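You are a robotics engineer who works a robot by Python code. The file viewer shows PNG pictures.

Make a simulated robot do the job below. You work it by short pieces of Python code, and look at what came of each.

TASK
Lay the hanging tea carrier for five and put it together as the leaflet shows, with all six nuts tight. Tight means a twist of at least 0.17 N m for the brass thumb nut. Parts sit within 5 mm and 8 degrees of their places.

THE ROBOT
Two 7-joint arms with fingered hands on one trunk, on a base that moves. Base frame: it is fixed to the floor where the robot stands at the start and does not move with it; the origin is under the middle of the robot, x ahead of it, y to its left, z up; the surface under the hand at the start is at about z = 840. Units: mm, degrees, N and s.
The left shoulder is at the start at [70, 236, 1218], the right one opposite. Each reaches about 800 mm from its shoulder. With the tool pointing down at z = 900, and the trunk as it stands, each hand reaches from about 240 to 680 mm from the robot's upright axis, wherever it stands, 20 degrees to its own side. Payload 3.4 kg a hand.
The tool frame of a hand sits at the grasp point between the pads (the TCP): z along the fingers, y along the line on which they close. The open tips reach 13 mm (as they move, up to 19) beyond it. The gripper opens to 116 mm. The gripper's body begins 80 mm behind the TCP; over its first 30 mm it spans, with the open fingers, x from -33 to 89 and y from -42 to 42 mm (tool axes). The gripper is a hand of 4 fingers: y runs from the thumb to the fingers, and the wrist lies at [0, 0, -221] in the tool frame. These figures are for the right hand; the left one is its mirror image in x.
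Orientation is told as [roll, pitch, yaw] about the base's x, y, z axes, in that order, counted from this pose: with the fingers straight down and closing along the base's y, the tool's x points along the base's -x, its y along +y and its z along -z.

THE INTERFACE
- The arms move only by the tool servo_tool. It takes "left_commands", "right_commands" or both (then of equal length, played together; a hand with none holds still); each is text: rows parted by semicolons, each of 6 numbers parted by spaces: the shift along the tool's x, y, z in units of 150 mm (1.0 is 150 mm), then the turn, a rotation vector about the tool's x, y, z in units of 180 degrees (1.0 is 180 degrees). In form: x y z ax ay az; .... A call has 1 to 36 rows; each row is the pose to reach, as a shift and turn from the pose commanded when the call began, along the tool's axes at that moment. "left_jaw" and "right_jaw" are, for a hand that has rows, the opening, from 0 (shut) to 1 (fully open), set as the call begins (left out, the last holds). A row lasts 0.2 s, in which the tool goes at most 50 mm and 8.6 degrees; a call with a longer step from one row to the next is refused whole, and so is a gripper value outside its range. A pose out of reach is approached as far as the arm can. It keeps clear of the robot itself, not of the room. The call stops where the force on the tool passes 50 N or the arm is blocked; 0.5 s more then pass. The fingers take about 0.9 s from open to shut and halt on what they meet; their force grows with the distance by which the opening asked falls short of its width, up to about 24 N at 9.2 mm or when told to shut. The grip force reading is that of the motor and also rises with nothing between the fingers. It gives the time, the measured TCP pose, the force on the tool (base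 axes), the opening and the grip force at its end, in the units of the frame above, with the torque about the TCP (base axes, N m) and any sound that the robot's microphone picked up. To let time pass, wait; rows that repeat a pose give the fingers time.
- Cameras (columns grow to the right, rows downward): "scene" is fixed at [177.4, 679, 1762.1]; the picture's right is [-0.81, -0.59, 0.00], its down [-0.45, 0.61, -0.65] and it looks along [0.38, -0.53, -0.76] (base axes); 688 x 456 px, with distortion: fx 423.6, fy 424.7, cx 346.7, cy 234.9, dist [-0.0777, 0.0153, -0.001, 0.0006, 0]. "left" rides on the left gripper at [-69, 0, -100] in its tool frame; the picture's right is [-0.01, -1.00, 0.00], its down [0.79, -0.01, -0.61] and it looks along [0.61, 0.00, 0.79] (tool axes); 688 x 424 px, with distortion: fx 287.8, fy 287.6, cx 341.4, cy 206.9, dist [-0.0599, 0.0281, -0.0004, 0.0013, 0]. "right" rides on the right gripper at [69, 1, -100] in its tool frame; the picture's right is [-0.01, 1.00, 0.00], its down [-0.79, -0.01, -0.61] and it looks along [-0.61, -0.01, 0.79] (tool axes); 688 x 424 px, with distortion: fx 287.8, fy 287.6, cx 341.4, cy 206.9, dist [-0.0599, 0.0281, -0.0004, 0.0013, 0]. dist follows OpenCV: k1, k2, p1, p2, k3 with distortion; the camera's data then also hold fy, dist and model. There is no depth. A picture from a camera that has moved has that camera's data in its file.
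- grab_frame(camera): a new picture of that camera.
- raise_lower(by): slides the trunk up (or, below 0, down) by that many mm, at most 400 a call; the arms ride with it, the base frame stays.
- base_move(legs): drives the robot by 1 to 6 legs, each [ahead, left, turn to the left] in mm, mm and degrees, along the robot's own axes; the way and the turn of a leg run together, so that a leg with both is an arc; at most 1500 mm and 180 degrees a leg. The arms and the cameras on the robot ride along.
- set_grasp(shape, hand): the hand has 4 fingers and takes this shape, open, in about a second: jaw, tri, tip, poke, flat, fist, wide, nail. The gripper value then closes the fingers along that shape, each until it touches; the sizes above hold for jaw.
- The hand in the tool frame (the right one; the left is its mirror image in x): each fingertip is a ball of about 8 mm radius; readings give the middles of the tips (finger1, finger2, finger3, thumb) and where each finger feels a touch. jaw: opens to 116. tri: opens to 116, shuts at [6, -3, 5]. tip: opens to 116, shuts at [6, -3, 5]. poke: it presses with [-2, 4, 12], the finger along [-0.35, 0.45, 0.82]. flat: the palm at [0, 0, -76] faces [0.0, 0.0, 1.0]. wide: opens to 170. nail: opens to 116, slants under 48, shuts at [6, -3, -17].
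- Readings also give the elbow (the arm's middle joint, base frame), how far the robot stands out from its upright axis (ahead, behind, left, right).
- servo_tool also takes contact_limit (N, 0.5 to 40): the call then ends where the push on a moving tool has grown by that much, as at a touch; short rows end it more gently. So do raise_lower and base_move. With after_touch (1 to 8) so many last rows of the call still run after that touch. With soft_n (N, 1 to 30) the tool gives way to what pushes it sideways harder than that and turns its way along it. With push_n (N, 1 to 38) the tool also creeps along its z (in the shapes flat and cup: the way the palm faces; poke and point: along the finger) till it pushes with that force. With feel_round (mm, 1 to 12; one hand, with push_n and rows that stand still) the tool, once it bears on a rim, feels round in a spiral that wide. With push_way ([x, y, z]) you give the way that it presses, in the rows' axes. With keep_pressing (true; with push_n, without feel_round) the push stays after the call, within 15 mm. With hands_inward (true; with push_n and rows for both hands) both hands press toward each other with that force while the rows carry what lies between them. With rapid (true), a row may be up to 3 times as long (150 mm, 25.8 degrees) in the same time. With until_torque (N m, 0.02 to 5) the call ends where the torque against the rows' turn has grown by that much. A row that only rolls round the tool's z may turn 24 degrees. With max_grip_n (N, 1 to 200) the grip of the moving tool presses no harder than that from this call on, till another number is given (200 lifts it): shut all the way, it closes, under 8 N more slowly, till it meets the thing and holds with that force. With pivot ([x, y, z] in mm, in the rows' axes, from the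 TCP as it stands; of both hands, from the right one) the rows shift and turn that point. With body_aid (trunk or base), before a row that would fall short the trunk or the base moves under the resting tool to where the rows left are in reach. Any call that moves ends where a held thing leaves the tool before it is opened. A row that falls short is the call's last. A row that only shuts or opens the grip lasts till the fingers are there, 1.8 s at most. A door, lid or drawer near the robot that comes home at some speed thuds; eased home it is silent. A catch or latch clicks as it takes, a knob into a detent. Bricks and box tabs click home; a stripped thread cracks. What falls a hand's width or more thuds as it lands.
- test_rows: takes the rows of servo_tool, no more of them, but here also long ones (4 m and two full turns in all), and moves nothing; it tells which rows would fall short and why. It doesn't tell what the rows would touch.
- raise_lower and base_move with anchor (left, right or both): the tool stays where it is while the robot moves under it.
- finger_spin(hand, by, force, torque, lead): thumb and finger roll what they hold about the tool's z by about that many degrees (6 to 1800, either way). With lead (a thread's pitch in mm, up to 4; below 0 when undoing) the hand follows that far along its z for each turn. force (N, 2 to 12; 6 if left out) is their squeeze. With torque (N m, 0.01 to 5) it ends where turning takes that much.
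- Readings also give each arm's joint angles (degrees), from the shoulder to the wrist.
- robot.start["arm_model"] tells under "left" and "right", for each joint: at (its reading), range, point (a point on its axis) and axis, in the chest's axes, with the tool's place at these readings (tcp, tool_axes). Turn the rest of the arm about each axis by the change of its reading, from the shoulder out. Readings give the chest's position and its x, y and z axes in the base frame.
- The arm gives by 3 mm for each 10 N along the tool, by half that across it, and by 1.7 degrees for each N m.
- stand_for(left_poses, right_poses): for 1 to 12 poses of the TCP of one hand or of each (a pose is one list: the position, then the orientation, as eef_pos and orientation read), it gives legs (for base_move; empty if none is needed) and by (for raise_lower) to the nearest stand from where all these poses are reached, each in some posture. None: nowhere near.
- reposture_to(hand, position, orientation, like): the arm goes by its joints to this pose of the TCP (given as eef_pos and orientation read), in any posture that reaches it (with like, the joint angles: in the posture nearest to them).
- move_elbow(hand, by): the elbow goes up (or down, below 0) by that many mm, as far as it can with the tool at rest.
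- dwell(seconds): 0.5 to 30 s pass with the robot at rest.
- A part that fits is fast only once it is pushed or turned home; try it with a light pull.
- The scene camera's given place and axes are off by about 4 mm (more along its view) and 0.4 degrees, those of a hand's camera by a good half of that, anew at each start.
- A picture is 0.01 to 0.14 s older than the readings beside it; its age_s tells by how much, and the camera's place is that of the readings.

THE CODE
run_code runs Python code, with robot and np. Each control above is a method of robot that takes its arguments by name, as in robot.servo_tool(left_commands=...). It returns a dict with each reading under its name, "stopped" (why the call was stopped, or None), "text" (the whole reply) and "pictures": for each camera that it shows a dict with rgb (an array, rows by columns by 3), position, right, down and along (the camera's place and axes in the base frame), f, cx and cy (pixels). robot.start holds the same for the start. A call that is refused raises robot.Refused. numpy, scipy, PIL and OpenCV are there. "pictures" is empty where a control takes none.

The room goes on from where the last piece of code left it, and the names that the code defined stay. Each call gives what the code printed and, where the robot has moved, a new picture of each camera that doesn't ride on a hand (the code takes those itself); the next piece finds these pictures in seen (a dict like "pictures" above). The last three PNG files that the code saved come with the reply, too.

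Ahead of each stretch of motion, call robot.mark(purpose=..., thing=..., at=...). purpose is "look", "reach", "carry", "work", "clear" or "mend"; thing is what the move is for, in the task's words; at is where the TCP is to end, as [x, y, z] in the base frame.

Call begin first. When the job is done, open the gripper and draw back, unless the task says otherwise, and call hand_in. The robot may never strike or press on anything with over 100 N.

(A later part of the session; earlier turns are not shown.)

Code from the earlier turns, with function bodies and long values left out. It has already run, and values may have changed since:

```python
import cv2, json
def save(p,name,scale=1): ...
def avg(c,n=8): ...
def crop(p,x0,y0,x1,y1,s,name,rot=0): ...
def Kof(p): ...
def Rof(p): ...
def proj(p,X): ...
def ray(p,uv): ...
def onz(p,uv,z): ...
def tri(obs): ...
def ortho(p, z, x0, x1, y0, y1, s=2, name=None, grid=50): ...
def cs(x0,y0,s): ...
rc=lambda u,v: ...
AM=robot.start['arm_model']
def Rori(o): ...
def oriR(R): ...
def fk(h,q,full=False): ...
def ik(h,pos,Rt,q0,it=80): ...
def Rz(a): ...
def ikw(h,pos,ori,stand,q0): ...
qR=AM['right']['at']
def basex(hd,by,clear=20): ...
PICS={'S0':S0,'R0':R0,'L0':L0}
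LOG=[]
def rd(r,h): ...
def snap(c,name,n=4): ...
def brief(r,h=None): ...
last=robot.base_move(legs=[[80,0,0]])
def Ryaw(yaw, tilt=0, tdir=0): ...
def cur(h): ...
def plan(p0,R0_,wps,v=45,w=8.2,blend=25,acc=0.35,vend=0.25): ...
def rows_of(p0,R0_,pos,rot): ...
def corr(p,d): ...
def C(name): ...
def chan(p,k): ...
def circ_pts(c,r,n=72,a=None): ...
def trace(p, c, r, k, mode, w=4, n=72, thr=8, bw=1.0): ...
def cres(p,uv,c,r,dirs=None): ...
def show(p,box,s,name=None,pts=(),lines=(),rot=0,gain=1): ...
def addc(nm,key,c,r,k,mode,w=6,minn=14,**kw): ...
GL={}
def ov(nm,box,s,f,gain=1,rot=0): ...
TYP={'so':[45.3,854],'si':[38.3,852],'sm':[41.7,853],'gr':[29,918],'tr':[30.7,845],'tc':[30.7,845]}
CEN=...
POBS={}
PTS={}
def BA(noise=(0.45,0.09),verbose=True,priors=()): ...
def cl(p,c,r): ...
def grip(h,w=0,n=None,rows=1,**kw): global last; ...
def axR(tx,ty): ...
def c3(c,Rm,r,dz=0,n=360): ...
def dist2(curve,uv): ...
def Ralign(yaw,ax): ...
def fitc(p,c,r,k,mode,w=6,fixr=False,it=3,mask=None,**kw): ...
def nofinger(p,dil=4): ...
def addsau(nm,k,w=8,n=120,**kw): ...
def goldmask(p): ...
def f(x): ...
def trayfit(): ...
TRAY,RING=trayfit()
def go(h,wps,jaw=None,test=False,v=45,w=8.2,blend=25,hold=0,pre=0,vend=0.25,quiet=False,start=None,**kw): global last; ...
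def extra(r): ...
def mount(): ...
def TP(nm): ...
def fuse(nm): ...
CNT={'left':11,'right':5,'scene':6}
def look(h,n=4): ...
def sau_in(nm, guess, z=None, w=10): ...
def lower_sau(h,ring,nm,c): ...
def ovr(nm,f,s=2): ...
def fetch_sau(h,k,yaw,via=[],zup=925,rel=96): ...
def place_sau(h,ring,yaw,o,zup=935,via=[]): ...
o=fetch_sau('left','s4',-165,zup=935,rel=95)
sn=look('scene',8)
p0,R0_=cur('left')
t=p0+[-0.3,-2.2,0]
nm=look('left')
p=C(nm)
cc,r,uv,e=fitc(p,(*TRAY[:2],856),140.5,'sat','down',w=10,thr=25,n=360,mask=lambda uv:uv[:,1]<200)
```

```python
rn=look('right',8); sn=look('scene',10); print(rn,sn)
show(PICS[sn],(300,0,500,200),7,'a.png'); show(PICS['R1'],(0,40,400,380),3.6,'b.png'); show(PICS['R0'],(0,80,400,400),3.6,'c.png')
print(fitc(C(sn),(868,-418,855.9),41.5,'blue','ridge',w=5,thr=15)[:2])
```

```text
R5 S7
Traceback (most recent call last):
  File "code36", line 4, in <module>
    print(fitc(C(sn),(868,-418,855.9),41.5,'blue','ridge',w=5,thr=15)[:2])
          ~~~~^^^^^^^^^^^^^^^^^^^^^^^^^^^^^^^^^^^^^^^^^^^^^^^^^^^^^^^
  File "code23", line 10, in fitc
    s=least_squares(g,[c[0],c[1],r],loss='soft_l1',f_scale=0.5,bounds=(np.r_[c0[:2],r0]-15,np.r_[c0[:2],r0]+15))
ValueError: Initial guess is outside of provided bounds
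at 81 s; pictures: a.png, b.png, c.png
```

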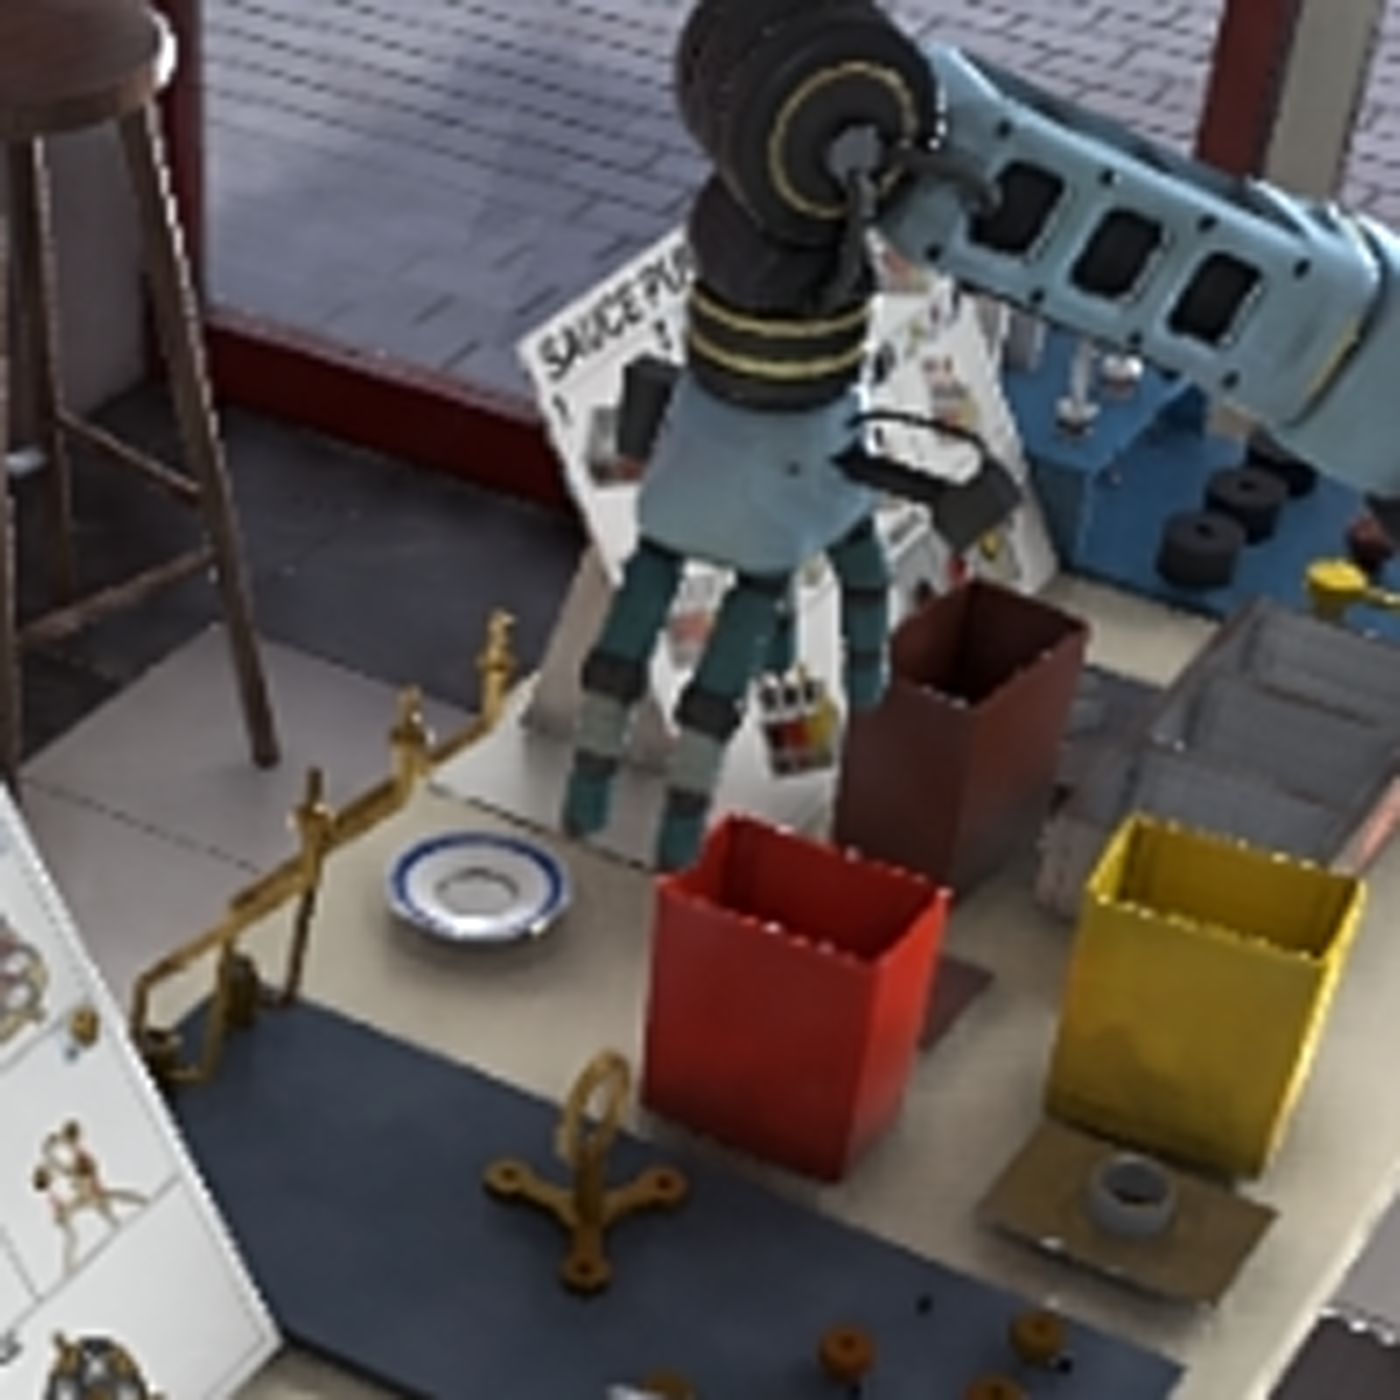

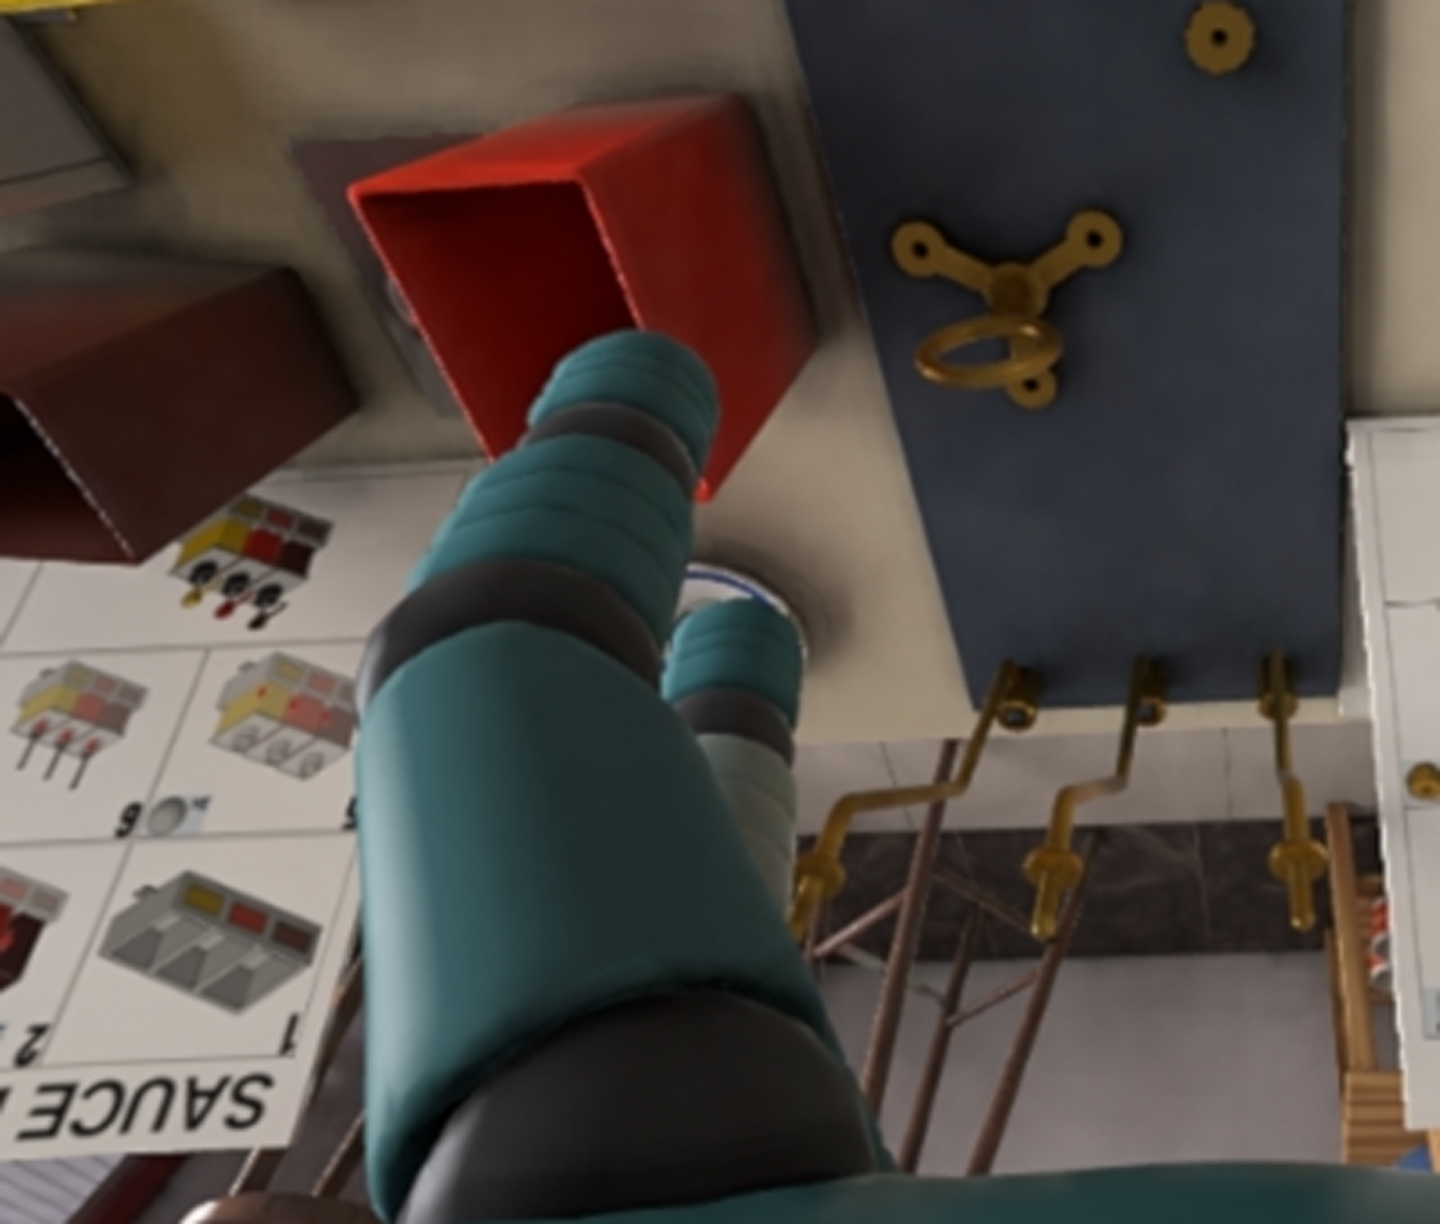

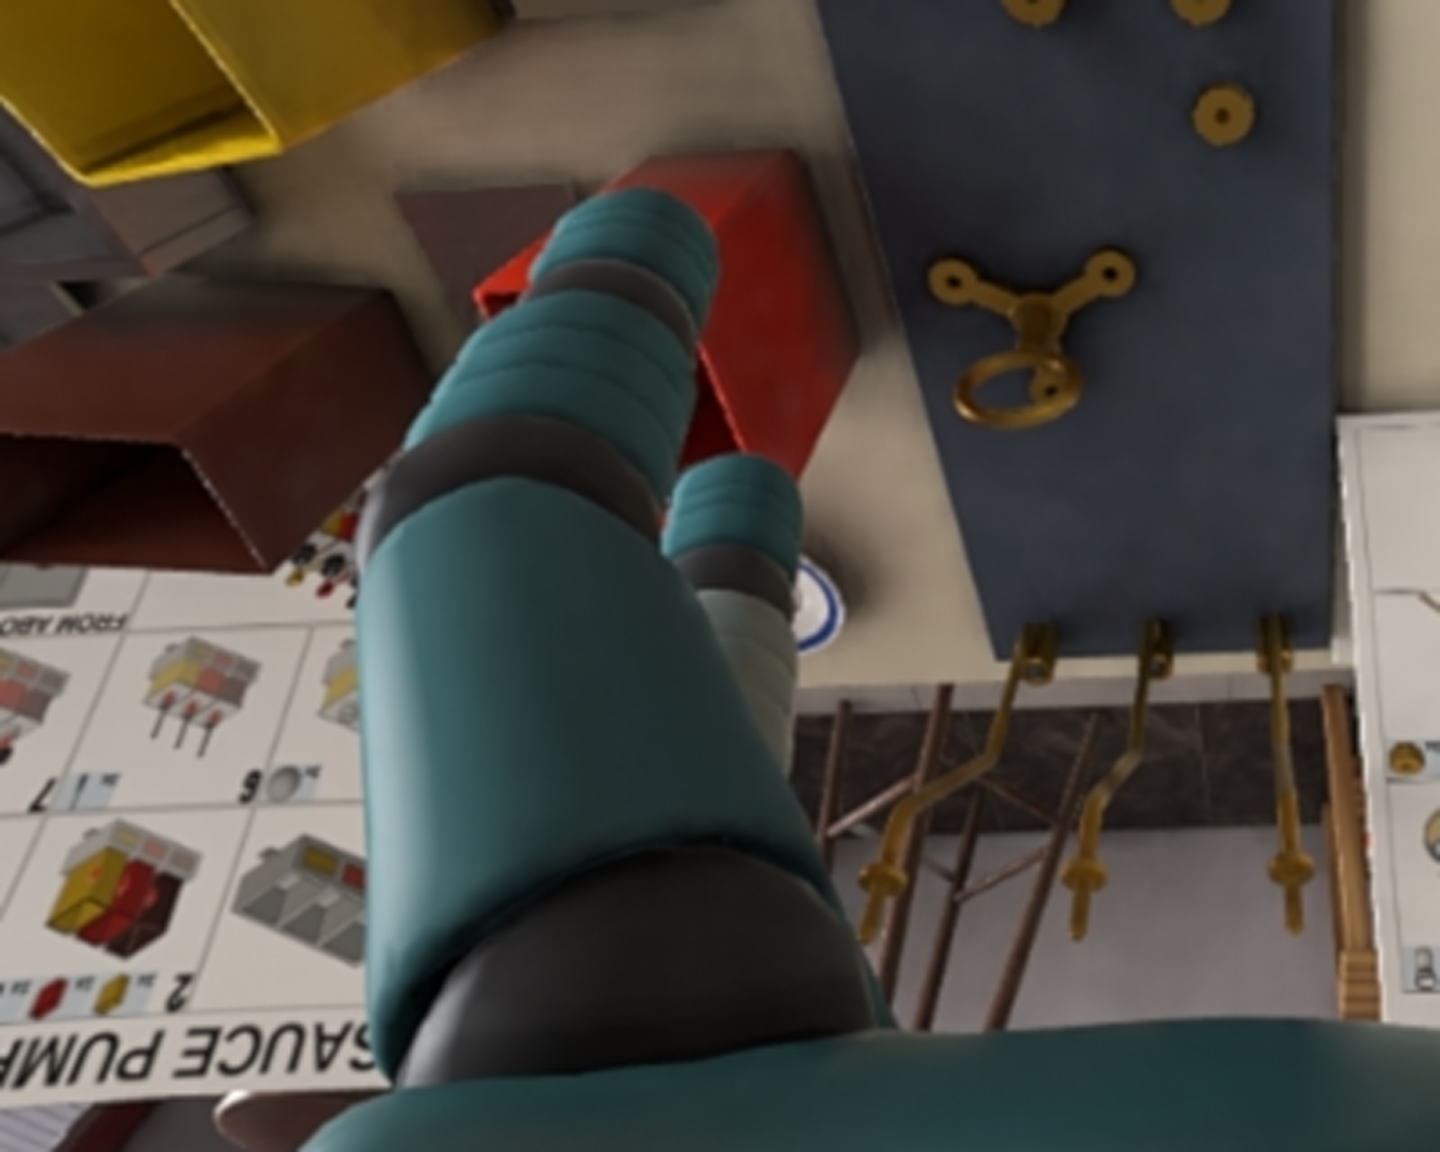

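```python
_fitc=fitc
def fitc(p,c,r,k,mode,**kw):
    try: return _fitc(p,c,r,k,mode,**kw)
    except ValueError: return np.array(c,float),r,np.zeros((0,2)),9
fs=cs(300,0,7); f1=cs(0,40,3.6); f0=cs(0,80,3.6)
def addp(k,obs,sig=0.6):
    X,e=tri([(C(n),uv) for n,uv in obs]); PTS[k]=X
    for n,uv in obs: POBS[n,k]=np.r_[uv,sig]
D={'hA':((666,1184),(920,248),(954,281)),'hB':((586,1266),(1096,239),(1109,273)),'hC':((508,1177),(1031,384),(1049,391)),
 'col1':((313,820),(1298,858),(1290,868)),'col2':((410,736),(1054,866),(1084,877)),'col3':((496,662),(818,877),(883,881)),
 'tip1':((315,772),(1302,921),(1295,928)),'tip2':((411,693),(1043,930),(1078,935)),'tip3':((501,617),None,(867,938)),
 'redTNL':((868,960),(583,178),None),'redTNR':((950,893),(350,190),(475,293)),'redTFL':((660,880),(703,500),None),'redBNL':((835,1180),(738,95),(792,149)),
 'brTFL':((890,645),(135,560),(270,570)),'leafBR':((283,1338),(1348,422),(1338,418)),'l2TL':((516,345),(290,1146),None),'sock3':((238,960),(1018,712),(1037,668)),
 'matFR':((283,992),(975,708),(1000,660)),'nutA':(None,(1219,37),(1222,116))}
for k,(a,b,c) in D.items():
    addp(k,[(n,f(*u)) for n,f,u in [('S7',fs,a),('R1',f1,b),('R0',f0,c)] if u is not None],0.6 if k[0] in 'hcn' else 1.0)
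c5=onz(C('S7'),fs(478,884),855.9); print(c5); CEN['s5']=addc('S7',('sm','s5'),c5,41.5,'blue','ridge',w=3,thr=10,bw=.8)[0][:2]
BA(verbose=('cal','pt')); print(CEN['s5'])
```

```text
[ 875.21 -434.49  855.9 ]
S7 ('sm', 's5') [ 875.12 -434.22  855.9 ] 40.77 72 0.01 
('cal', 'left') [-1.05  1.26 -1.2   0.1   0.3   0.12] +- [0.28 0.61 0.77 0.04 0.06 0.07]
('cal', 'right') [1.9  0.83 2.3  0.34 0.22 0.28] +- [1.25 1.33 1.27 0.16 0.14 0.12]
('cal', 'scene') [ 0.06  3.17  1.45  0.37  0.44 -0.21] +- [1.77 1.86 1.54 0.09 0.1  0.08]
('pt', 'brTFL') [ 734.48 -554.54  983.7 ] +- [5.62 9.38 7.14]
('pt', 'col1') [ 769.15 -139.89 1093.75] +- [2.02 1.04 1.83]
('pt', 'col2') [ 769.37 -208.73 1096.11] +- [2.4  1.29 2.07]
('pt', 'col3') [ 774.2  -277.82 1095.38] +- [2.78 1.86 2.33]
('pt', 'hA') [ 669.77 -284.66  859.1 ] +- [1.77 1.68 3.65]
('pt', 'hB') [ 667.25 -212.3   859.81] +- [1.54 1.2  3.19]
('pt', 'hC') [ 732.78 -247.56  855.94] +- [2.09 1.5  3.5 ]
('pt', 'l2TL') [ 919.27 -513.21 1104.59] +- [8.54 8.72 4.85]
('pt', 'leafBR') [ 757.61 -103.22  847.55] +- [2.68 1.4  4.24]
('pt', 'matFR') [ 902.6  -294.13  879.91] +- [5.84 2.95 6.25]
('pt', 'nutA') [ 592.45 -160.35  869.62] +- [1.5  0.92 5.72]
('pt', 'redBNL') [ 612.09 -350.45  844.26] +- [2.08 3.17 6.03]
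('pt', 'redTFL') [ 721.63 -345.46  971.31] +- [4.46 4.91 7.09]
('pt', 'redTNL') [ 610.59 -344.79  975.19] +- [2.27 4.67 6.9 ]
('pt', 'redTNR') [ 613.12 -418.68  971.84] +- [2.24 4.49 5.17]
('pt', 'sock3') [ 906.99 -272.14  882.72] +- [5.28 2.58 5.47]
('pt', 'tip1') [ 768.27 -139.79 1115.59] +- [3.08 1.2  2.33]
('pt', 'tip2') [ 770.59 -209.02 1116.17] +- [3.64 1.56 2.67]
('pt', 'tip3') [ 772.53 -277.43 1116.56] +- [4.65 2.65 3.05]
  big [('img', 'S7'), ('pt', 'brTFL')] 3.3
  big [('img', 'S7'), ('pt', 'matFR')] 3.5
rms 0.7
[ 876.01 -435.38]
at 81 s; pictures: none, as the robot has not moved
```

```python
p0,R0_=cur('left')
robot.mark(purpose='clear',thing='saucer',at=[450,140,1020])
grip('left',95)
go('left',[((p0[0],p0[1],950),None),((450,140,1020),Ryaw(-150))])
q=qR
for st in [(basex(55,-260),-260,55,1220),(basex(50,-280),-280,50,1220),(basex(60,-240),-240,60,1220)]:
    print(np.round(st))
    q=last['right_joint angles']
    for pos,yaw in [((539,75,1186),55),((560,-150,1090),20),((620,-380,1030),-30),((850,-435,1010),-62),((876,-435,861),-62),((620,-380,1030),-30),((526,14,950),75),((526,14,865),75)]:
        q,e,pts=ikw('right',pos,[0,0,yaw],st,q); print('  ',pos,q.round(),round(e,1),pts[3].round())
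```

```text
t 82.7 stopped None base [79.9, 1.7, -0.1] chest z 1220.0
left [460.4, 90.5, 862.7] [-0.3, 0.3, -162.2] F [-0.9, 0.1, 0.8] T [0.01, -0.03, 0.0] w 95.6 g 0.0 q [61.3, 37.0, -84.9, 113.9, 63.7, -88.1, 4.2]
  tips [[-19.6, 55.1, 4.8], [19.3, 54.5, 4.8], [19.4, -54.9, 5.0], [-19.5, -54.7, 4.8]] {}
t 84.5 stopped None base [79.9, 1.7, -0.1] chest z 1220.5
left [450.9, 139.9, 1021.5] [0.0, 0.0, -150.1] F [0.6, 0.6, 0.6] T [0.0, -0.03, 0.0] w 95.6 g 0.1 q [74.3, 47.5, -69.1, 126.6, 86.7, -103.5, 16.6]
[ 114. -260.   55. 1220.]
   (539, 75, 1186) [102.  29. -73.  75. -85. 114. 139.] 0.1 [ 578. -200. 1281.]
   (560, -150, 1090) [ 147.   81. -130.  130.  -74.   97.  172.] 0.3 [ 596. -449. 1265.]
   (620, -380, 1030) [120. 137. -98. 135. -97. 115. 172.] 2.2 [ 429. -583. 1124.]
   (850, -435, 1010) [ 140.  105. -121.   68. -108.  102.  171.] 0.1 [ 560. -509. 1175.]
   (876, -435, 861) [ 105.   83. -147.   46.  -57.   62.  160.] 0.2 [ 599. -451. 1209.]
   (620, -380, 1030) [120. 137. -98. 135. -97. 115. 172.] 2.2 [ 429. -583. 1124.]
   (526, 14, 950) [ 110.   42. -123.  105.  -80.   68.  127.] 0.0 [ 605. -259. 1281.]
   (526, 14, 865) [ 100.   38. -127.  100.  -86.   58.  128.] 0.2 [ 602. -235. 1244.]
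[ 114. -280.   50. 1220.]
   (539, 75, 1186) [103.  15. -75.  60. -88. 112. 132.] 0.3 [ 543. -207. 1291.]
   (560, -150, 1090) [ 127.   68. -113.  122.  -73.   93.  172.] 0.1 [ 596. -452. 1288.]
   (620, -380, 1030) [ 132.  130. -110.  133.  -99.  115.  172.] 20.6 [ 445. -608. 1110.]
   (850, -435, 1010) [ 170.  105. -147.   71. -111.  103.  172.] 17.3 [ 554. -540. 1160.]
   (876, -435, 861) [ 170.  125. -147.   72. -128.   87.  168.] 46.1 [ 518. -529. 1073.]
   (620, -380, 1030) [ 132.  130. -110.  133.  -99.  115.  172.] 20.6 [ 445. -608. 1110.]
   (526, 14, 950) [ 110.   28. -125.   94.  -72.   65.  121.] 0.0 [ 578. -261. 1292.]
   (526, 14, 865) [ 100.   24. -129.   88.  -77.   56.  122.] 0.2 [ 575. -239. 1249.]
[ 116. -240.   60. 1220.]
   (539, 75, 1186) [102.  42. -73.  88. -81. 115. 145.] 0.2 [ 604. -192. 1275.]
   (560, -150, 1090) [ 95.  97. -74. 137. -75. 105. 171.] 0.2 [ 590. -441. 1227.]
   (620, -380, 1030) [114. 147. -90. 133. -96. 115. 165.] 7.2 [ 408. -553. 1132.]
   (850, -435, 1010) [ 117.  111.  -99.   67. -105.  101.  167.] 0.0 [ 553. -486. 1183.]
   (876, -435, 861) [ 118.   97. -147.   45.  -71.   67.  158.] 0.2 [ 591. -438. 1191.]
   (620, -380, 1030) [116. 147. -90. 133. -96. 115. 165.] 4.6 [ 410. -551. 1127.]
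   (526, 14, 950) [ 113.   55. -126.  115.  -85.   70.  130.] 0.0 [ 622. -256. 1274.]
   (526, 14, 865) [ 103.   50. -130.  110.  -92.   59.  133.] 0.3 [ 621. -229. 1245.]
at 85 s; pictures: scene
```

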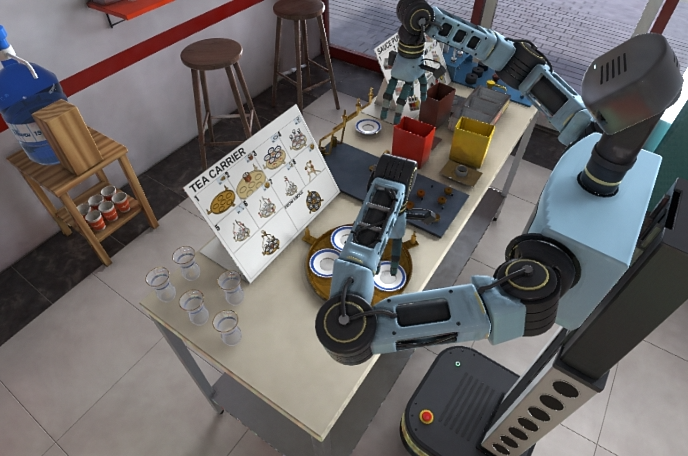

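```python
from scipy.spatial import cKDTree
sn=look('scene',6)
def seg(a,b,d=6): a=np.array(a,float);b=np.array(b,float); return np.linspace(a,b,max(2,int(np.linalg.norm(b-a)/d)+1))
def quad(a,b,c,d,s=10): return np.vstack([seg(p,q,s) for p,q in zip(seg(a,d,s),np.linspace(b,c,len(seg(a,d,s))))])
def box(x0,x1,y0,y1,z1,z0=842):
    return np.vstack([quad((x0,y0,z1),(x1,y0,z1),(x1,y1,z1),(x0,y1,z1))]+[quad((*a,z0),(*b,z0),(*b,z1),(*a,z1)) for a,b in [((x0,y0),(x1,y0)),((x1,y0),(x1,y1)),((x1,y1),(x0,y1)),((x0,y1),(x0,y0))]])
print('leaf TL',tri([(C('S0'),(367/2-.5,377/2-.5)),(C('R0'),(1352/2-.5,740/2-.5))]),'BL',tri([(C('S0'),(500/2-.5,567/2-.5)),(C('R0'),(1190/2-.5,372/2-.5))]),'TR',tri([(C('S0'),(595/2-.5,209/2-.5)),(C('R1'),(783/2-.5,706/2-.5))]))
print('l2 side',onz(C('S7'),fs(430,786),843),onz(C('S7'),fs(655,868),843),'yellow',onz(C('S7'),np.array([fs(1090,880),fs(1320,955),fs(1362,885),fs(1135,820)]),973),'brown',onz(C('S7'),np.array([fs(890,645),fs(968,708),fs(1088,625),fs(975,582)]),973))
def rodpts(sock,d,z0=853):
    d=np.array([np.cos(np.radians(d)),np.sin(np.radians(d)),0]); s=np.array([sock[0],sock[1],z0])
    k=[s+[0,0,28],s+[0,0,8],s+48*d+[0,0,8],s+48*d+[0,0,112],s+138*d+[0,0,217],s+138*d+[0,0,263]]
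    return np.vstack([seg(a,b,4) for a,b in zip(k[:-1],k[1:])])
def cyl(c,r,z0,z1): return np.vstack([circ_pts((c[0],c[1],z),r,24) for z in np.linspace(z0,z1,max(2,int((z1-z0)/10)+1))])
OBST={'leaf1':quad((745,320,845),(758,-103,845),(905,-98,1105),(892,325,1105)),'leaf1s':np.vstack([quad((745,322,843),(945,329,843),(900,327,1080),(880,326,1080)),quad((758,-103,843),(955,-96,843),(912,-98,1080),(892,-98,1080))]),
 'leaf2':quad((775,-515,845),(790,-940,845),(935,-935,1105),(919,-511,1105)),'leaf2s':quad((775,-515,843),(970,-509,843),(925,-511,1080),(905,-511,1080)),
 'red':box(610,723,-422,-344,975),'brown':box(625,740,-660,-550,978),'yellow':box(440,560,-550,-460,975),
 'rod1':rodpts((907,-135),182),'rod2':rodpts((909,-204),182),'rod3':rodpts((911,-273),182),'hub':cyl((690,-248),30,860,940),
 **{k:cyl(CEN[k],28,843,927) for k in GL},'pot':cyl(TRAY,28.5,845,892)}
def caps(h,pts,pos,R,op=100):
    sx=1 if h=='right' else -1; T=lambda v:np.array(pos)+R@np.array([sx*v[0],v[1],v[2]]); y=op/2+8
    out=[('upper',pts[1],pts[3],52),('elbow',pts[3],pts[3],68),('fore',pts[3],pts[5],47),('wrist',pts[5],pts[5],60),('neck',pts[5],T((0,0,-140)),40),('cam',T((69,-8,-104)),T((69,8,-104)),20),('camarm',T((69,0,-104)),T((30,0,-125)),12),('back',T((-42,0,-115)),T((-42,0,-135)),14)]
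    for a in (-19,19):
        for b in (-1,1):
            out+=[('palm',T((a,b*27,-88)),T((a*.7,b*15,-130)),15),('prox',T((a,b*28,-80)),T((a,b*(40+0.35*y),-42)),13),('dist',T((a,b*(40+0.35*y),-42)),T((a,b*y,5)),9)]
    return out
def clear(h,pts,pos,R,skip=(),op=100,obst=None):
    res=[]
    for k,O in (obst or OBST).items():
        if k in skip: continue
        best=(1e9,'')
        for n,a,b,r in caps(h,pts,pos,R,op):
            d=b-a; t=np.clip((O-a)@d/(d@d+1e-9),0,1); m=np.linalg.norm(O-a-t[:,None]*d,axis=1).min()-r
            if m<best[0]: best=(m,n)
        res.append((int(best[0]),k,best[1]))
    return sorted(res)[:3]
def swivel(h,pts):
    u=pts[5]-pts[1]; u/=np.linalg.norm(u); out=np.cross([0,0,1],u)*(1 if h=='left' else -1); out/=np.linalg.norm(out); up=np.cross(u,out)*(1 if h=='left' else -1)
    e=pts[3]-pts[1]; return np.degrees(np.arctan2(e@up,e@out))
def iks(h,pos,R,st,q0,sw=0):
    q,e,pts=ikw(h,pos,R,st,q0); rg=np.array(AM[h]['range'])
    for k in range(25):
        s=swivel(h,pts)
        if abs(s-sw)<1.5 or e>3: break
        p,T,P_,A=fk(h,q,True); J=np.vstack([np.cross(A,p-P_).T,200*A.T]); n=np.linalg.svd(J)[2][-1]
        s2=swivel(h,fk(h,q+n*.5,True)[2]); g=(s2-swivel(h,P_))/.5
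        if abs(g)<1e-3: break
        qn=q+n*np.clip((sw-s)/g,-10,10)
        if (qn<rg[:,0]).any() or (qn>rg[:,1]).any(): break
        q,e,pts=ikw(h,pos,R,st,qn)
    return q,e,pts
def sim(h,st,q0,p0,R0_,wps,sw=0,every=3,skip=(),op=100,**kw):
    pos,rot=plan(np.array(p0,float),R0_,wps,**kw); q=q0
    for i,(p,R) in enumerate(zip(pos,rot)):
        q,e,pts=iks(h,p,R,st,q,sw)
        if i%every==0 or i==len(pos)-1 or e>2: print(i,p.round(),round(oriR(R)[2]),q.round(),'e',round(e,1),'sw',round(swivel(h,pts)),pts[3].round(),clear(h,pts,p,R,skip,op)[:2])
    return q
for r in LOG[-12::2]:
    d={l.split(': ')[0]:l.split(': ',1)[1] for l in r.split('\n') if ': ' in l}
    print(round(swivel('left',fk('left',json.loads(d['left_joint angles']),True)[2])),end=' ')
print('right',swivel('right',fk('right',last['right_joint angles'],True)[2]))
st=(basex(58,-240),-240,58,1220); print(st)
q=sim('right',st,last['right_joint angles'],(526,117,1186),Ryaw(58),[((620,-180,1120),Ryaw(35)),((700,-400,1040),Ryaw(-5)),((865,-430,1000),Ryaw(-45)),((876,-435,940),Ryaw(-55)),((876,-435,861),Ryaw(-55))],every=2)
```

```text
leaf TL (array([ 891.57,  320.54, 1103.03]), [[-0.0, -0.1], [-0.0, -0.1]]) BL (array([741.8 , 315.75, 845.32]), [[0.2, 0.2], [-0.0, 0.4]]) TR (array([ 902.81,  -97.16, 1105.36]), [[-0.0, -0.1], [0.0, -0.2]])
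l2 side [ 959.18 -512.88  843.  ] [ 818.18 -520.22  843.  ] yellow [[ 561.61 -463.11  973.  ]
 [ 452.4  -473.96  973.  ]
 [ 458.27 -537.45  973.  ]
 [ 566.11 -520.96  973.  ]] brown [[ 734.27 -589.18  973.  ]
 [ 675.02 -560.24  973.  ]
 [ 662.39 -669.41  973.  ]
 [ 728.86 -672.31  973.  ]]
17 -11 1 2 -14 -14 right -11.018155381262801
(np.float64(114.7861222001535), -240, 58, 1220)
0 [ 531.  103. 1183.] 57 [110.  34. -86.  79. -76. 108. 139.] e 0.0 sw 0 [ 582. -181. 1305.] [(200, 'rod2', 'elbow'), (201, 'rod1', 'elbow')]
2 [ 553.   33. 1167.] 51 [112.  50. -89.  96. -73. 106. 146.] e 0.0 sw 0 [ 611. -252. 1296.] [(175, 'rod3', 'elbow'), (176, 'rod2', 'elbow')]
4 [ 579.  -50. 1149.] 45 [ 123.   68. -100.  111.  -71.  104.  148.] e 0.0 sw 0 [ 617. -340. 1286.] [(143, 'rod1', 'dist'), (170, 'rod3', 'elbow')]
6 [ 605. -132. 1131.] 39 [ 167.   84. -144.  121.  -73.  106.  146.] e 0.0 sw -5 [ 599. -422. 1258.] [(107, 'rod1', 'dist'), (114, 'rod2', 'dist')]
7 [ 618. -173. 1121.] 35 [ 170.   94. -144.  122.  -79.  115.  146.] e 13.2 sw -15 [ 597. -432. 1213.] [(95, 'rod2', 'dist'), (114, 'rod1', 'dist')]
8 [ 632. -213. 1108.] 29 [ 170.   94. -147.  119.  -82.  115.  148.] e 49.6 sw -14 [ 597. -432. 1213.] [(89, 'rod3', 'dist'), (95, 'rod2', 'dist')]
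9 [ 646. -252. 1094.] 22 [ 170.   95. -147.  113.  -85.  115.  149.] e 87.5 sw -16 [ 597. -432. 1209.] [(78, 'rod3', 'prox'), (108, 'red', 'dist')]
10 [ 661. -292. 1079.] 15 [ 170.   96. -147.  104.  -89.  115.  146.] e 121.4 sw -19 [ 596. -433. 1202.] [(87, 'rod3', 'prox'), (90, 'red', 'dist')]
11 [ 675. -331. 1065.] 8 [ 170.   98. -147.   90.  -94.  115.  138.] e 145.7 sw -21 [ 595. -434. 1196.] [(72, 'rod3', 'prox'), (76, 'red', 'dist')]
12 [ 689. -370. 1051.] 0 [ 84. 133. -78. 118. -83.  95. 134.] e 0.0 sw 0 [ 453. -561. 1243.] [(59, 'rod3', 'prox'), (62, 'red', 'dist')]
14 [ 743. -408. 1030.] -15 [ 86. 128. -83. 103. -87.  93. 139.] e 0.1 sw 0 [ 475. -552. 1234.] [(43, 'red', 'dist'), (61, 'rod3', 'prox')]
16 [ 809. -420. 1014.] -31 [ 85. 116. -85.  83. -88.  91. 147.] e 0.0 sw 1 [ 522. -522. 1231.] [(55, 'red', 'dist'), (61, 'leaf2', 'dist')]
18 [ 867. -431.  984.] -48 [ 96. 103. -97.  59. -91.  89. 152.] e 0.0 sw 0 [ 567. -479. 1213.] [(21, 'leaf2', 'dist'), (21, 'leaf2s', 'dist')]
20 [ 876. -435.  899.] -55 [ 139.  103. -143.   49.  -94.   80.  155.] e 0.0 sw 0 [ 577. -458. 1173.] [(14, 'leaf2s', 'prox'), (16, 'leaf2', 'prox')]
22 [ 876. -435.  861.] -55 [ 109.   91. -147.   44.  -61.   64.  150.] e 0.1 sw 36 [ 595. -434. 1201.] [(15, 'leaf2s', 'prox'), (21, 'leaf2', 'wrist')]
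at 85 s; pictures: none, as the robot has not moved
```

```python
def drive(x,y,hd,**kw):
    global last
    bx,by,bh=last['robot x, y, heading']; th=hd-bh; d=Rz(-bh-th/2)[:2,:2]@np.array([x-bx,y-by])
    if abs(th)>1e-3: d*=np.radians(th/2)/np.sin(np.radians(th/2))
    print('leg',d,th); last=robot.base_move(legs=[[float(d[0]),float(d[1]),float(th)]],**kw); LOG.append(last['text']); brief(last); extra(last)
robot.mark(purpose='reach',thing='fifth saucer',at=[876,-435,861])
drive(110,-240,58)
rn=look('right'); ln=look('left'); save(PICS[rn],'a.png',2); save(PICS[ln],'b.png',2); print(last['stands out'])
```

```text
leg [ -94.66 -236.05] 58.1
t 87.6 stopped None base [117.8, -251.0, 58.6] chest z 1221.0
left [191.9, 136.4, 1022.5] [0.0, -0.2, -91.7] F [0.3, 0.0, -0.1] T [-0.02, -0.02, -0.01] w 95.6 g 0.1 q [74.4, 47.4, -69.2, 126.5, 86.7, -103.6, 16.6]
right [525.3, 108.4, 1186.1] [-0.1, 0.2, 58.6] F [-0.7, -0.4, -0.1] T [-0.01, -0.02, 0.01] w 115.9 g 0.0 q [101.9, 29.8, -73.1, 76.2, -84.8, 114.4, 139.0]
[570.0, 263.0, 489.0, 421.0]
at 88 s; pictures: scene, a.png, b.png
```

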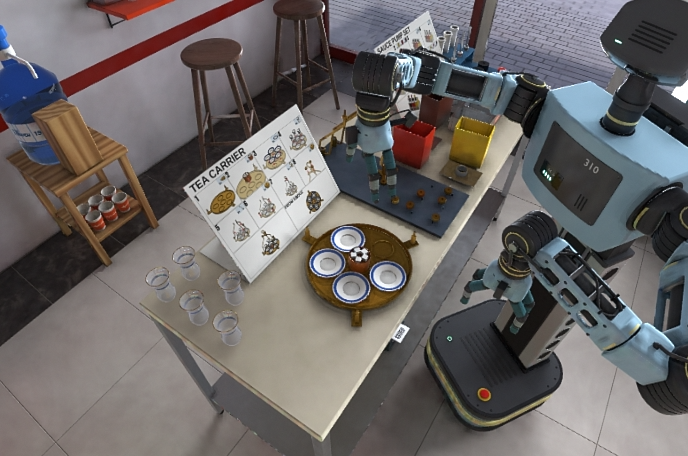

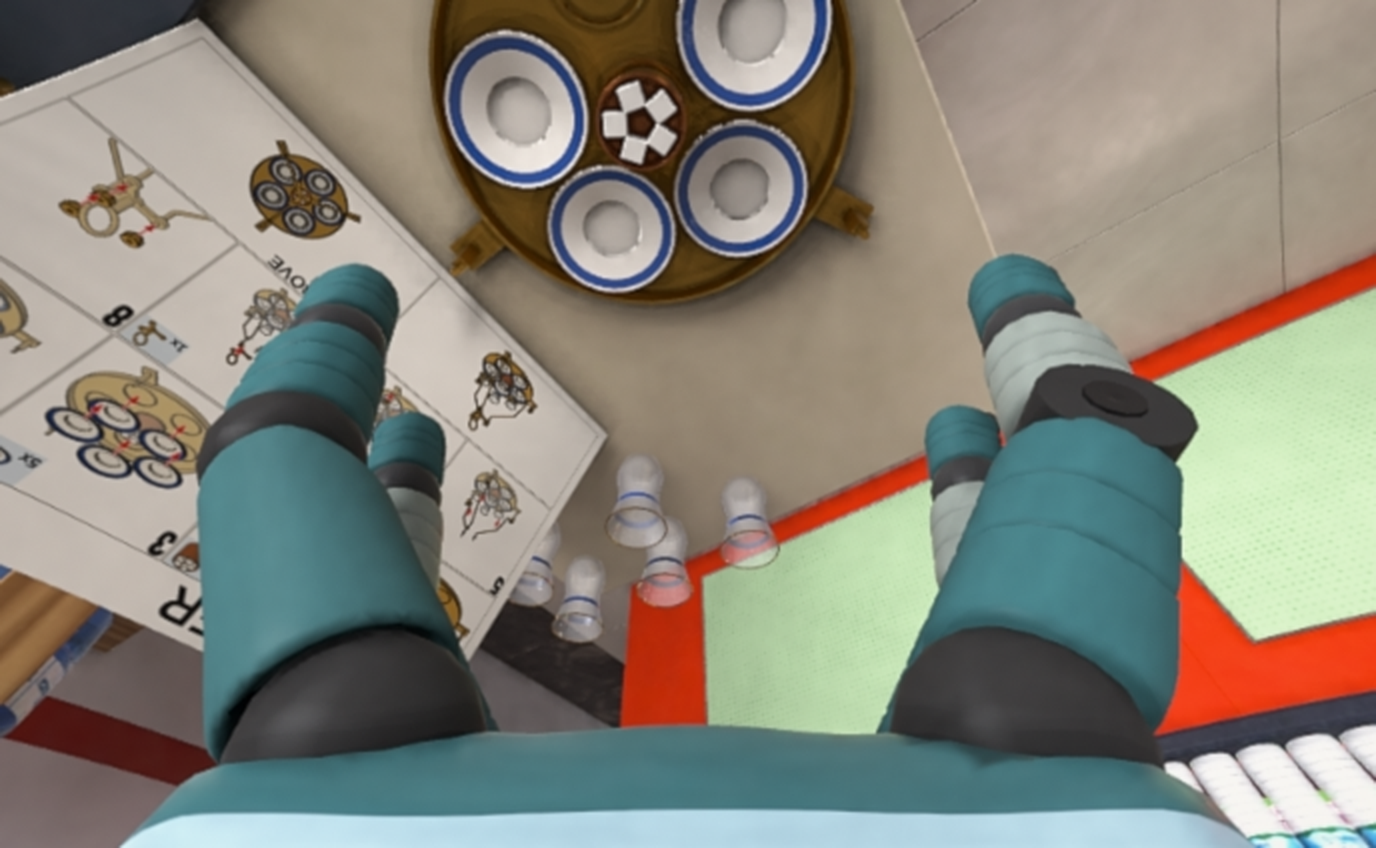

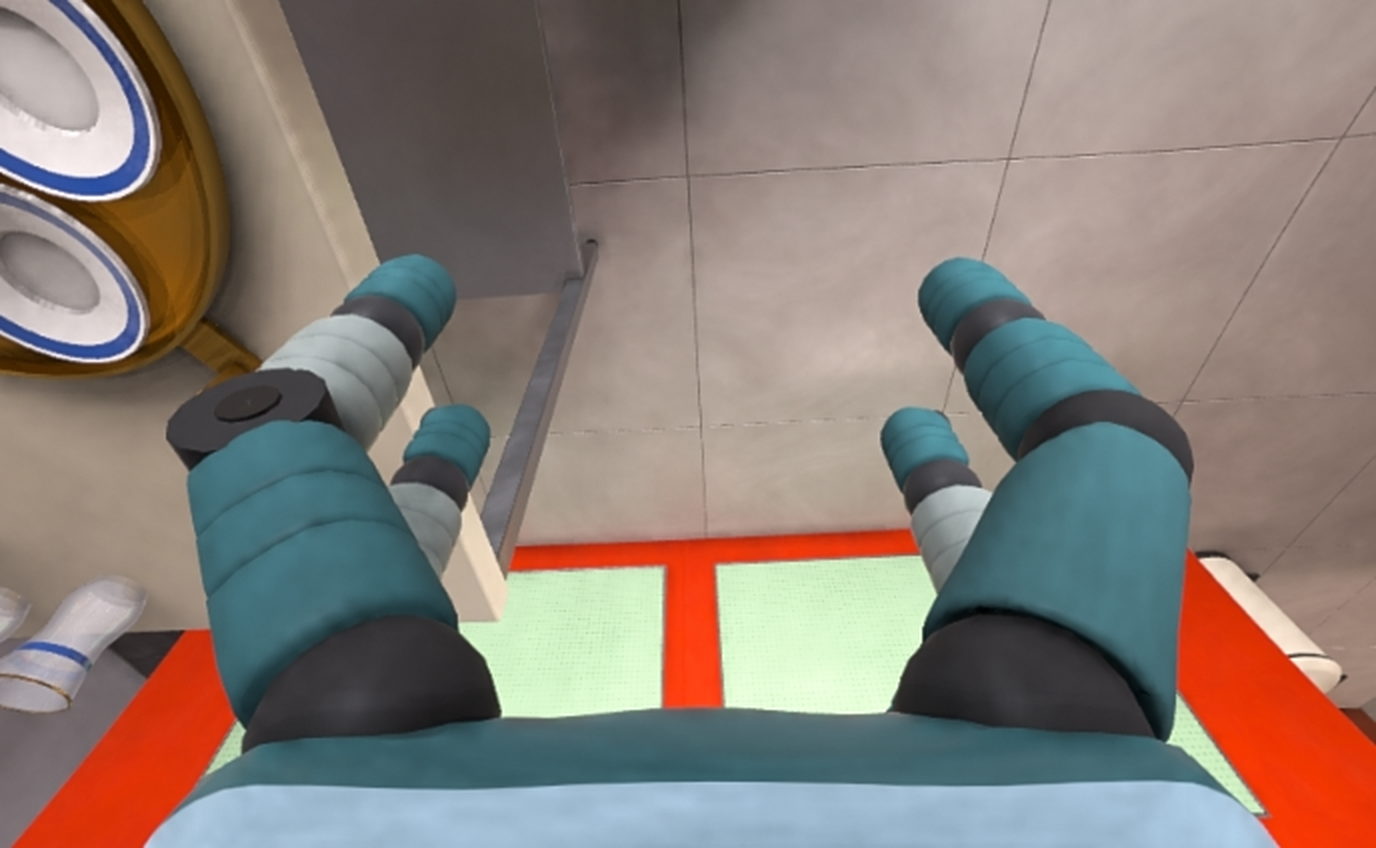

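```python
robot.mark(purpose='reach',thing='fifth saucer',at=[876,-435,861])
last=robot.set_grasp(shape='tri',hand='right'); print(last['right_fingertips'],last['right_grip_width'])
r2=look('right'); save(PICS[r2],'a.png',1.5); sn=look('scene',8)
TYP['uo']=[45.2,861.3]; TYP['ui']=[38.03,859.2]; TYP['um']=[41.5,859.8]
for i in range(5): CEN['t%d'%i]=RING[i].copy()
def addtr(nm,i,w=6,**kw):
    for t,mode in [('uo','down'),('ui','up')]:
        addc(nm,(t,'t%d'%i),(*CEN['t%d'%i],TYP[t][1]),TYP[t][0],'blue',mode,w=w,thr=25,n=120,mask=nofinger(PICS[nm]),fixr=True,minn=25,**kw)
for i in [0,2,3,4]:
    addtr(rn,i); addc(sn,('um','t%d'%i),(*CEN['t%d'%i],859.8),41.5,'blue','ridge',w=3,thr=15)
for i in [0,4]: addtr(ln,i)
for nm,i in [('L29',4),('L30',4),('L28',4),('L23',3),('L24',3),('L18',3),('L19',3)]:
    if nm in PICS: addtr(nm,i)
for k in ['g1','g2','g3','g4']: addc(rn,('gr',k),(*CEN[k],TYP['gr'][1]),28,'gold','ridge',w=3,thr=6,fixr=True,bw=.8)
addc(ln,('gr','g1'),(*CEN['g1'],TYP['gr'][1]),28,'gold','ridge',w=3,thr=6,fixr=True)
addc(rn,('tr','r1'),(*CEN['r1'],848.1),30.7,'gray','ridge',w=4,thr=2,bw=1.3,fixr=True)
BA(verbose=('cal','typ','cen'),noise=(0.5,0.09))
```

```text
[[19.2, 66.2, 5.0], [-19.3, 66.3, 4.9], [-18.7, -66.6, 4.9], [19.2, -66.4, 5.3]] 115.9
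R6 ('uo', 't0') [459.67  91.   861.3 ] 45.2 68 0.05 
R6 ('ui', 't0') [459.9   91.57 859.2 ] 38.03 71 0.06 
S9 ('um', 't0') [460.63  91.86 859.8 ] 41.78 72 0.0 
R6 ('uo', 't2') [618.19  50.55 861.3 ] 45.2 120 0.15 
R6 ('ui', 't2') [618.05  50.51 859.2 ] 38.03 120 0.16 
S9 ('um', 't2') [618.65  50.7  859.8 ] 41.54 65 0.01 
R6 ('uo', 't3') [612.23 150.5  861.3 ] 45.2 120 0.06 
R6 ('ui', 't3') [612.23 150.48 859.2 ] 38.03 120 0.05 
S9 ('um', 't3') [613.37 150.82 859.8 ] 41.69 72 0.03 
R6 ('uo', 't4') [516.18 176.33 861.3 ] 45.2 120 0.15 
R6 ('ui', 't4') [516.02 176.38 859.2 ] 38.03 120 0.06 
S9 ('um', 't4') [517.09 176.9  859.8 ] 41.87 72 0.01 
L31 ('uo', 't0') [459.77  90.96 861.3 ] 45.2 53 0.05 
L31 ('ui', 't0') [459.59  91.01 859.2 ] 38.03 56 0.05 
L31 ('uo', 't4') [515.75 175.84 861.3 ] 45.2 60 0.11 
L31 ('ui', 't4') [515.9  175.92 859.2 ] 38.03 66 0.06 
L29 ('uo', 't4') [517.56 176.58 861.3 ] 45.2 57 0.15 
L29 ('ui', 't4') [517.31 176.56 859.2 ] 38.03 64 0.05 
L30 ('uo', 't4') [516.81 175.31 861.3 ] 45.2 49 0.14 
L30 ('ui', 't4') [516.52 175.24 859.2 ] 38.03 61 0.06 
L28 ('uo', 't4') [517.02 172.83 861.3 ] 45.2 39 0.68 skip
L28 ('ui', 't4') [516.72 174.98 859.2 ] 38.03 49 0.07 
L23 ('uo', 't3') [613.88 150.64 861.3 ] 45.2 51 0.17 
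L23 ('ui', 't3') [613.89 150.63 859.2 ] 38.03 49 0.16 
L24 ('uo', 't3') [613.74 150.49 861.3 ] 45.2 48 0.14 
L24 ('ui', 't3') [613.83 150.33 859.2 ] 38.03 49 0.06 
L18 ('uo', 't3') [611.94 149.52 861.3 ] 45.2 30 0.22 
L18 ('ui', 't3') [614.1 149.9 859.2] 38.03 42 0.12 
L19 ('uo', 't3') [612.06 149.68 861.3 ] 45.2 34 0.39 
L19 ('ui', 't3') [614.31 149.88 859.2 ] 38.03 40 0.05 
R6 ('gr', 'g1') [667.65 453.5  926.63] 28 23 0.2 
R6 ('gr', 'g2') [738.12 370.43 926.63] 28 20 0.1 
R6 ('gr', 'g3') [773.43 465.3  926.63] 28 43 0.34 
R6 ('gr', 'g4') [885.16 467.83 926.63] 28 40 0.11 
L31 ('gr', 'g1') [663.47 451.28 926.63] 28 41 0.1 
R6 ('tr', 'r1') [525.6   14.06 848.1 ] 30.7 20 0.09 
('cal', 'left') [-1.19  1.61 -1.38  0.12  0.33  0.09] +- [0.2  0.59 0.78 0.03 0.04 0.05]
('cal', 'right') [ 3.89  1.98  2.35  0.39 -0.    0.1 ] +- [0.76 0.83 0.92 0.09 0.09 0.08]
('cal', 'scene') [-1.66  2.16  1.01  0.34  0.51 -0.28] +- [1.44 1.55 1.25 0.08 0.07 0.06]
('typ', 'gr') [ 27.96 926.69] +- [0.05 0.96]
('typ', 'si') [ 38.05 855.21] +- [0.04 0.95]
('typ', 'sm') [ 41.48 855.78] +- [0.07 1.03]
('typ', 'so') [ 45.22 857.33] +- [0.05 0.95]
('typ', 'tc') [ 30.24 847.99] +- [0.11 1.06]
('typ', 'tr') [ 30.82 848.31] +- [0.07 1.  ]
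('typ', 'ui') [ 38.07 859.15] +- [0.04 0.97]
('typ', 'um') [ 41.78 859.54] +- [0.09 1.09]
('typ', 'uo') [ 45.32 861.49] +- [0.05 0.97]
('cen', 'c') [549.06  96.18] +- [0.29 0.31]
('cen', 'g1') [666.71 453.88] +- [0.33 0.36]
('cen', 'g2') [740.6  370.23] +- [0.33 0.34]
('cen', 'g3') [770.75 463.18] +- [0.42 0.42]
('cen', 'g4') [888.56 468.54] +- [0.55 0.51]
('cen', 'g5') [889.24 386.12] +- [0.62 0.54]
('cen', 'r0') [463.45  92.13] +- [0.29 0.3 ]
('cen', 'r1') [526.54  13.93] +- [0.32 0.3 ]
('cen', 'r2') [619.87  49.45] +- [0.37 0.32]
('cen', 'r3') [614.89 150.42] +- [0.36 0.37]
('cen', 'r4') [517.93 176.54] +- [0.26 0.31]
('cen', 's1') [430.22 449.88] +- [0.34 0.34]
('cen', 's2') [434.74 339.94] +- [0.28 0.27]
('cen', 's3') [544.16 344.62] +- [0.24 0.25]
('cen', 's4') [565.35 463.7 ] +- [0.31 0.33]
('cen', 's5') [ 876.56 -435.81] +- [1.19 1.52]
('cen', 't0') [461.02  91.  ] +- [0.24 0.24]
('cen', 't2') [619.67  50.29] +- [0.28 0.27]
('cen', 't3') [613.73 150.43] +- [0.23 0.24]
('cen', 't4') [517.43 176.22] +- [0.22 0.23]
  big [('img', 'L18'), ('typ', 'uo'), ('cen', 't3')] 5.5
  big [('img', 'L18'), ('typ', 'ui'), ('cen', 't3')] 2.9
  big [('img', 'L19'), ('typ', 'uo'), ('cen', 't3')] 7.2
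  big [('img', 'R6'), ('typ', 'gr'), ('cen', 'g1')] 2.1
  big [('img', 'R6'), ('typ', 'gr'), ('cen', 'g3')] 3.5
  big [('img', 'S7'), ('pt', 'brTFL')] 3.5
  big [('img', 'S7'), ('pt', 'matFR')] 3.7
rms 1.16
at 88 s; pictures: scene, a.png
```

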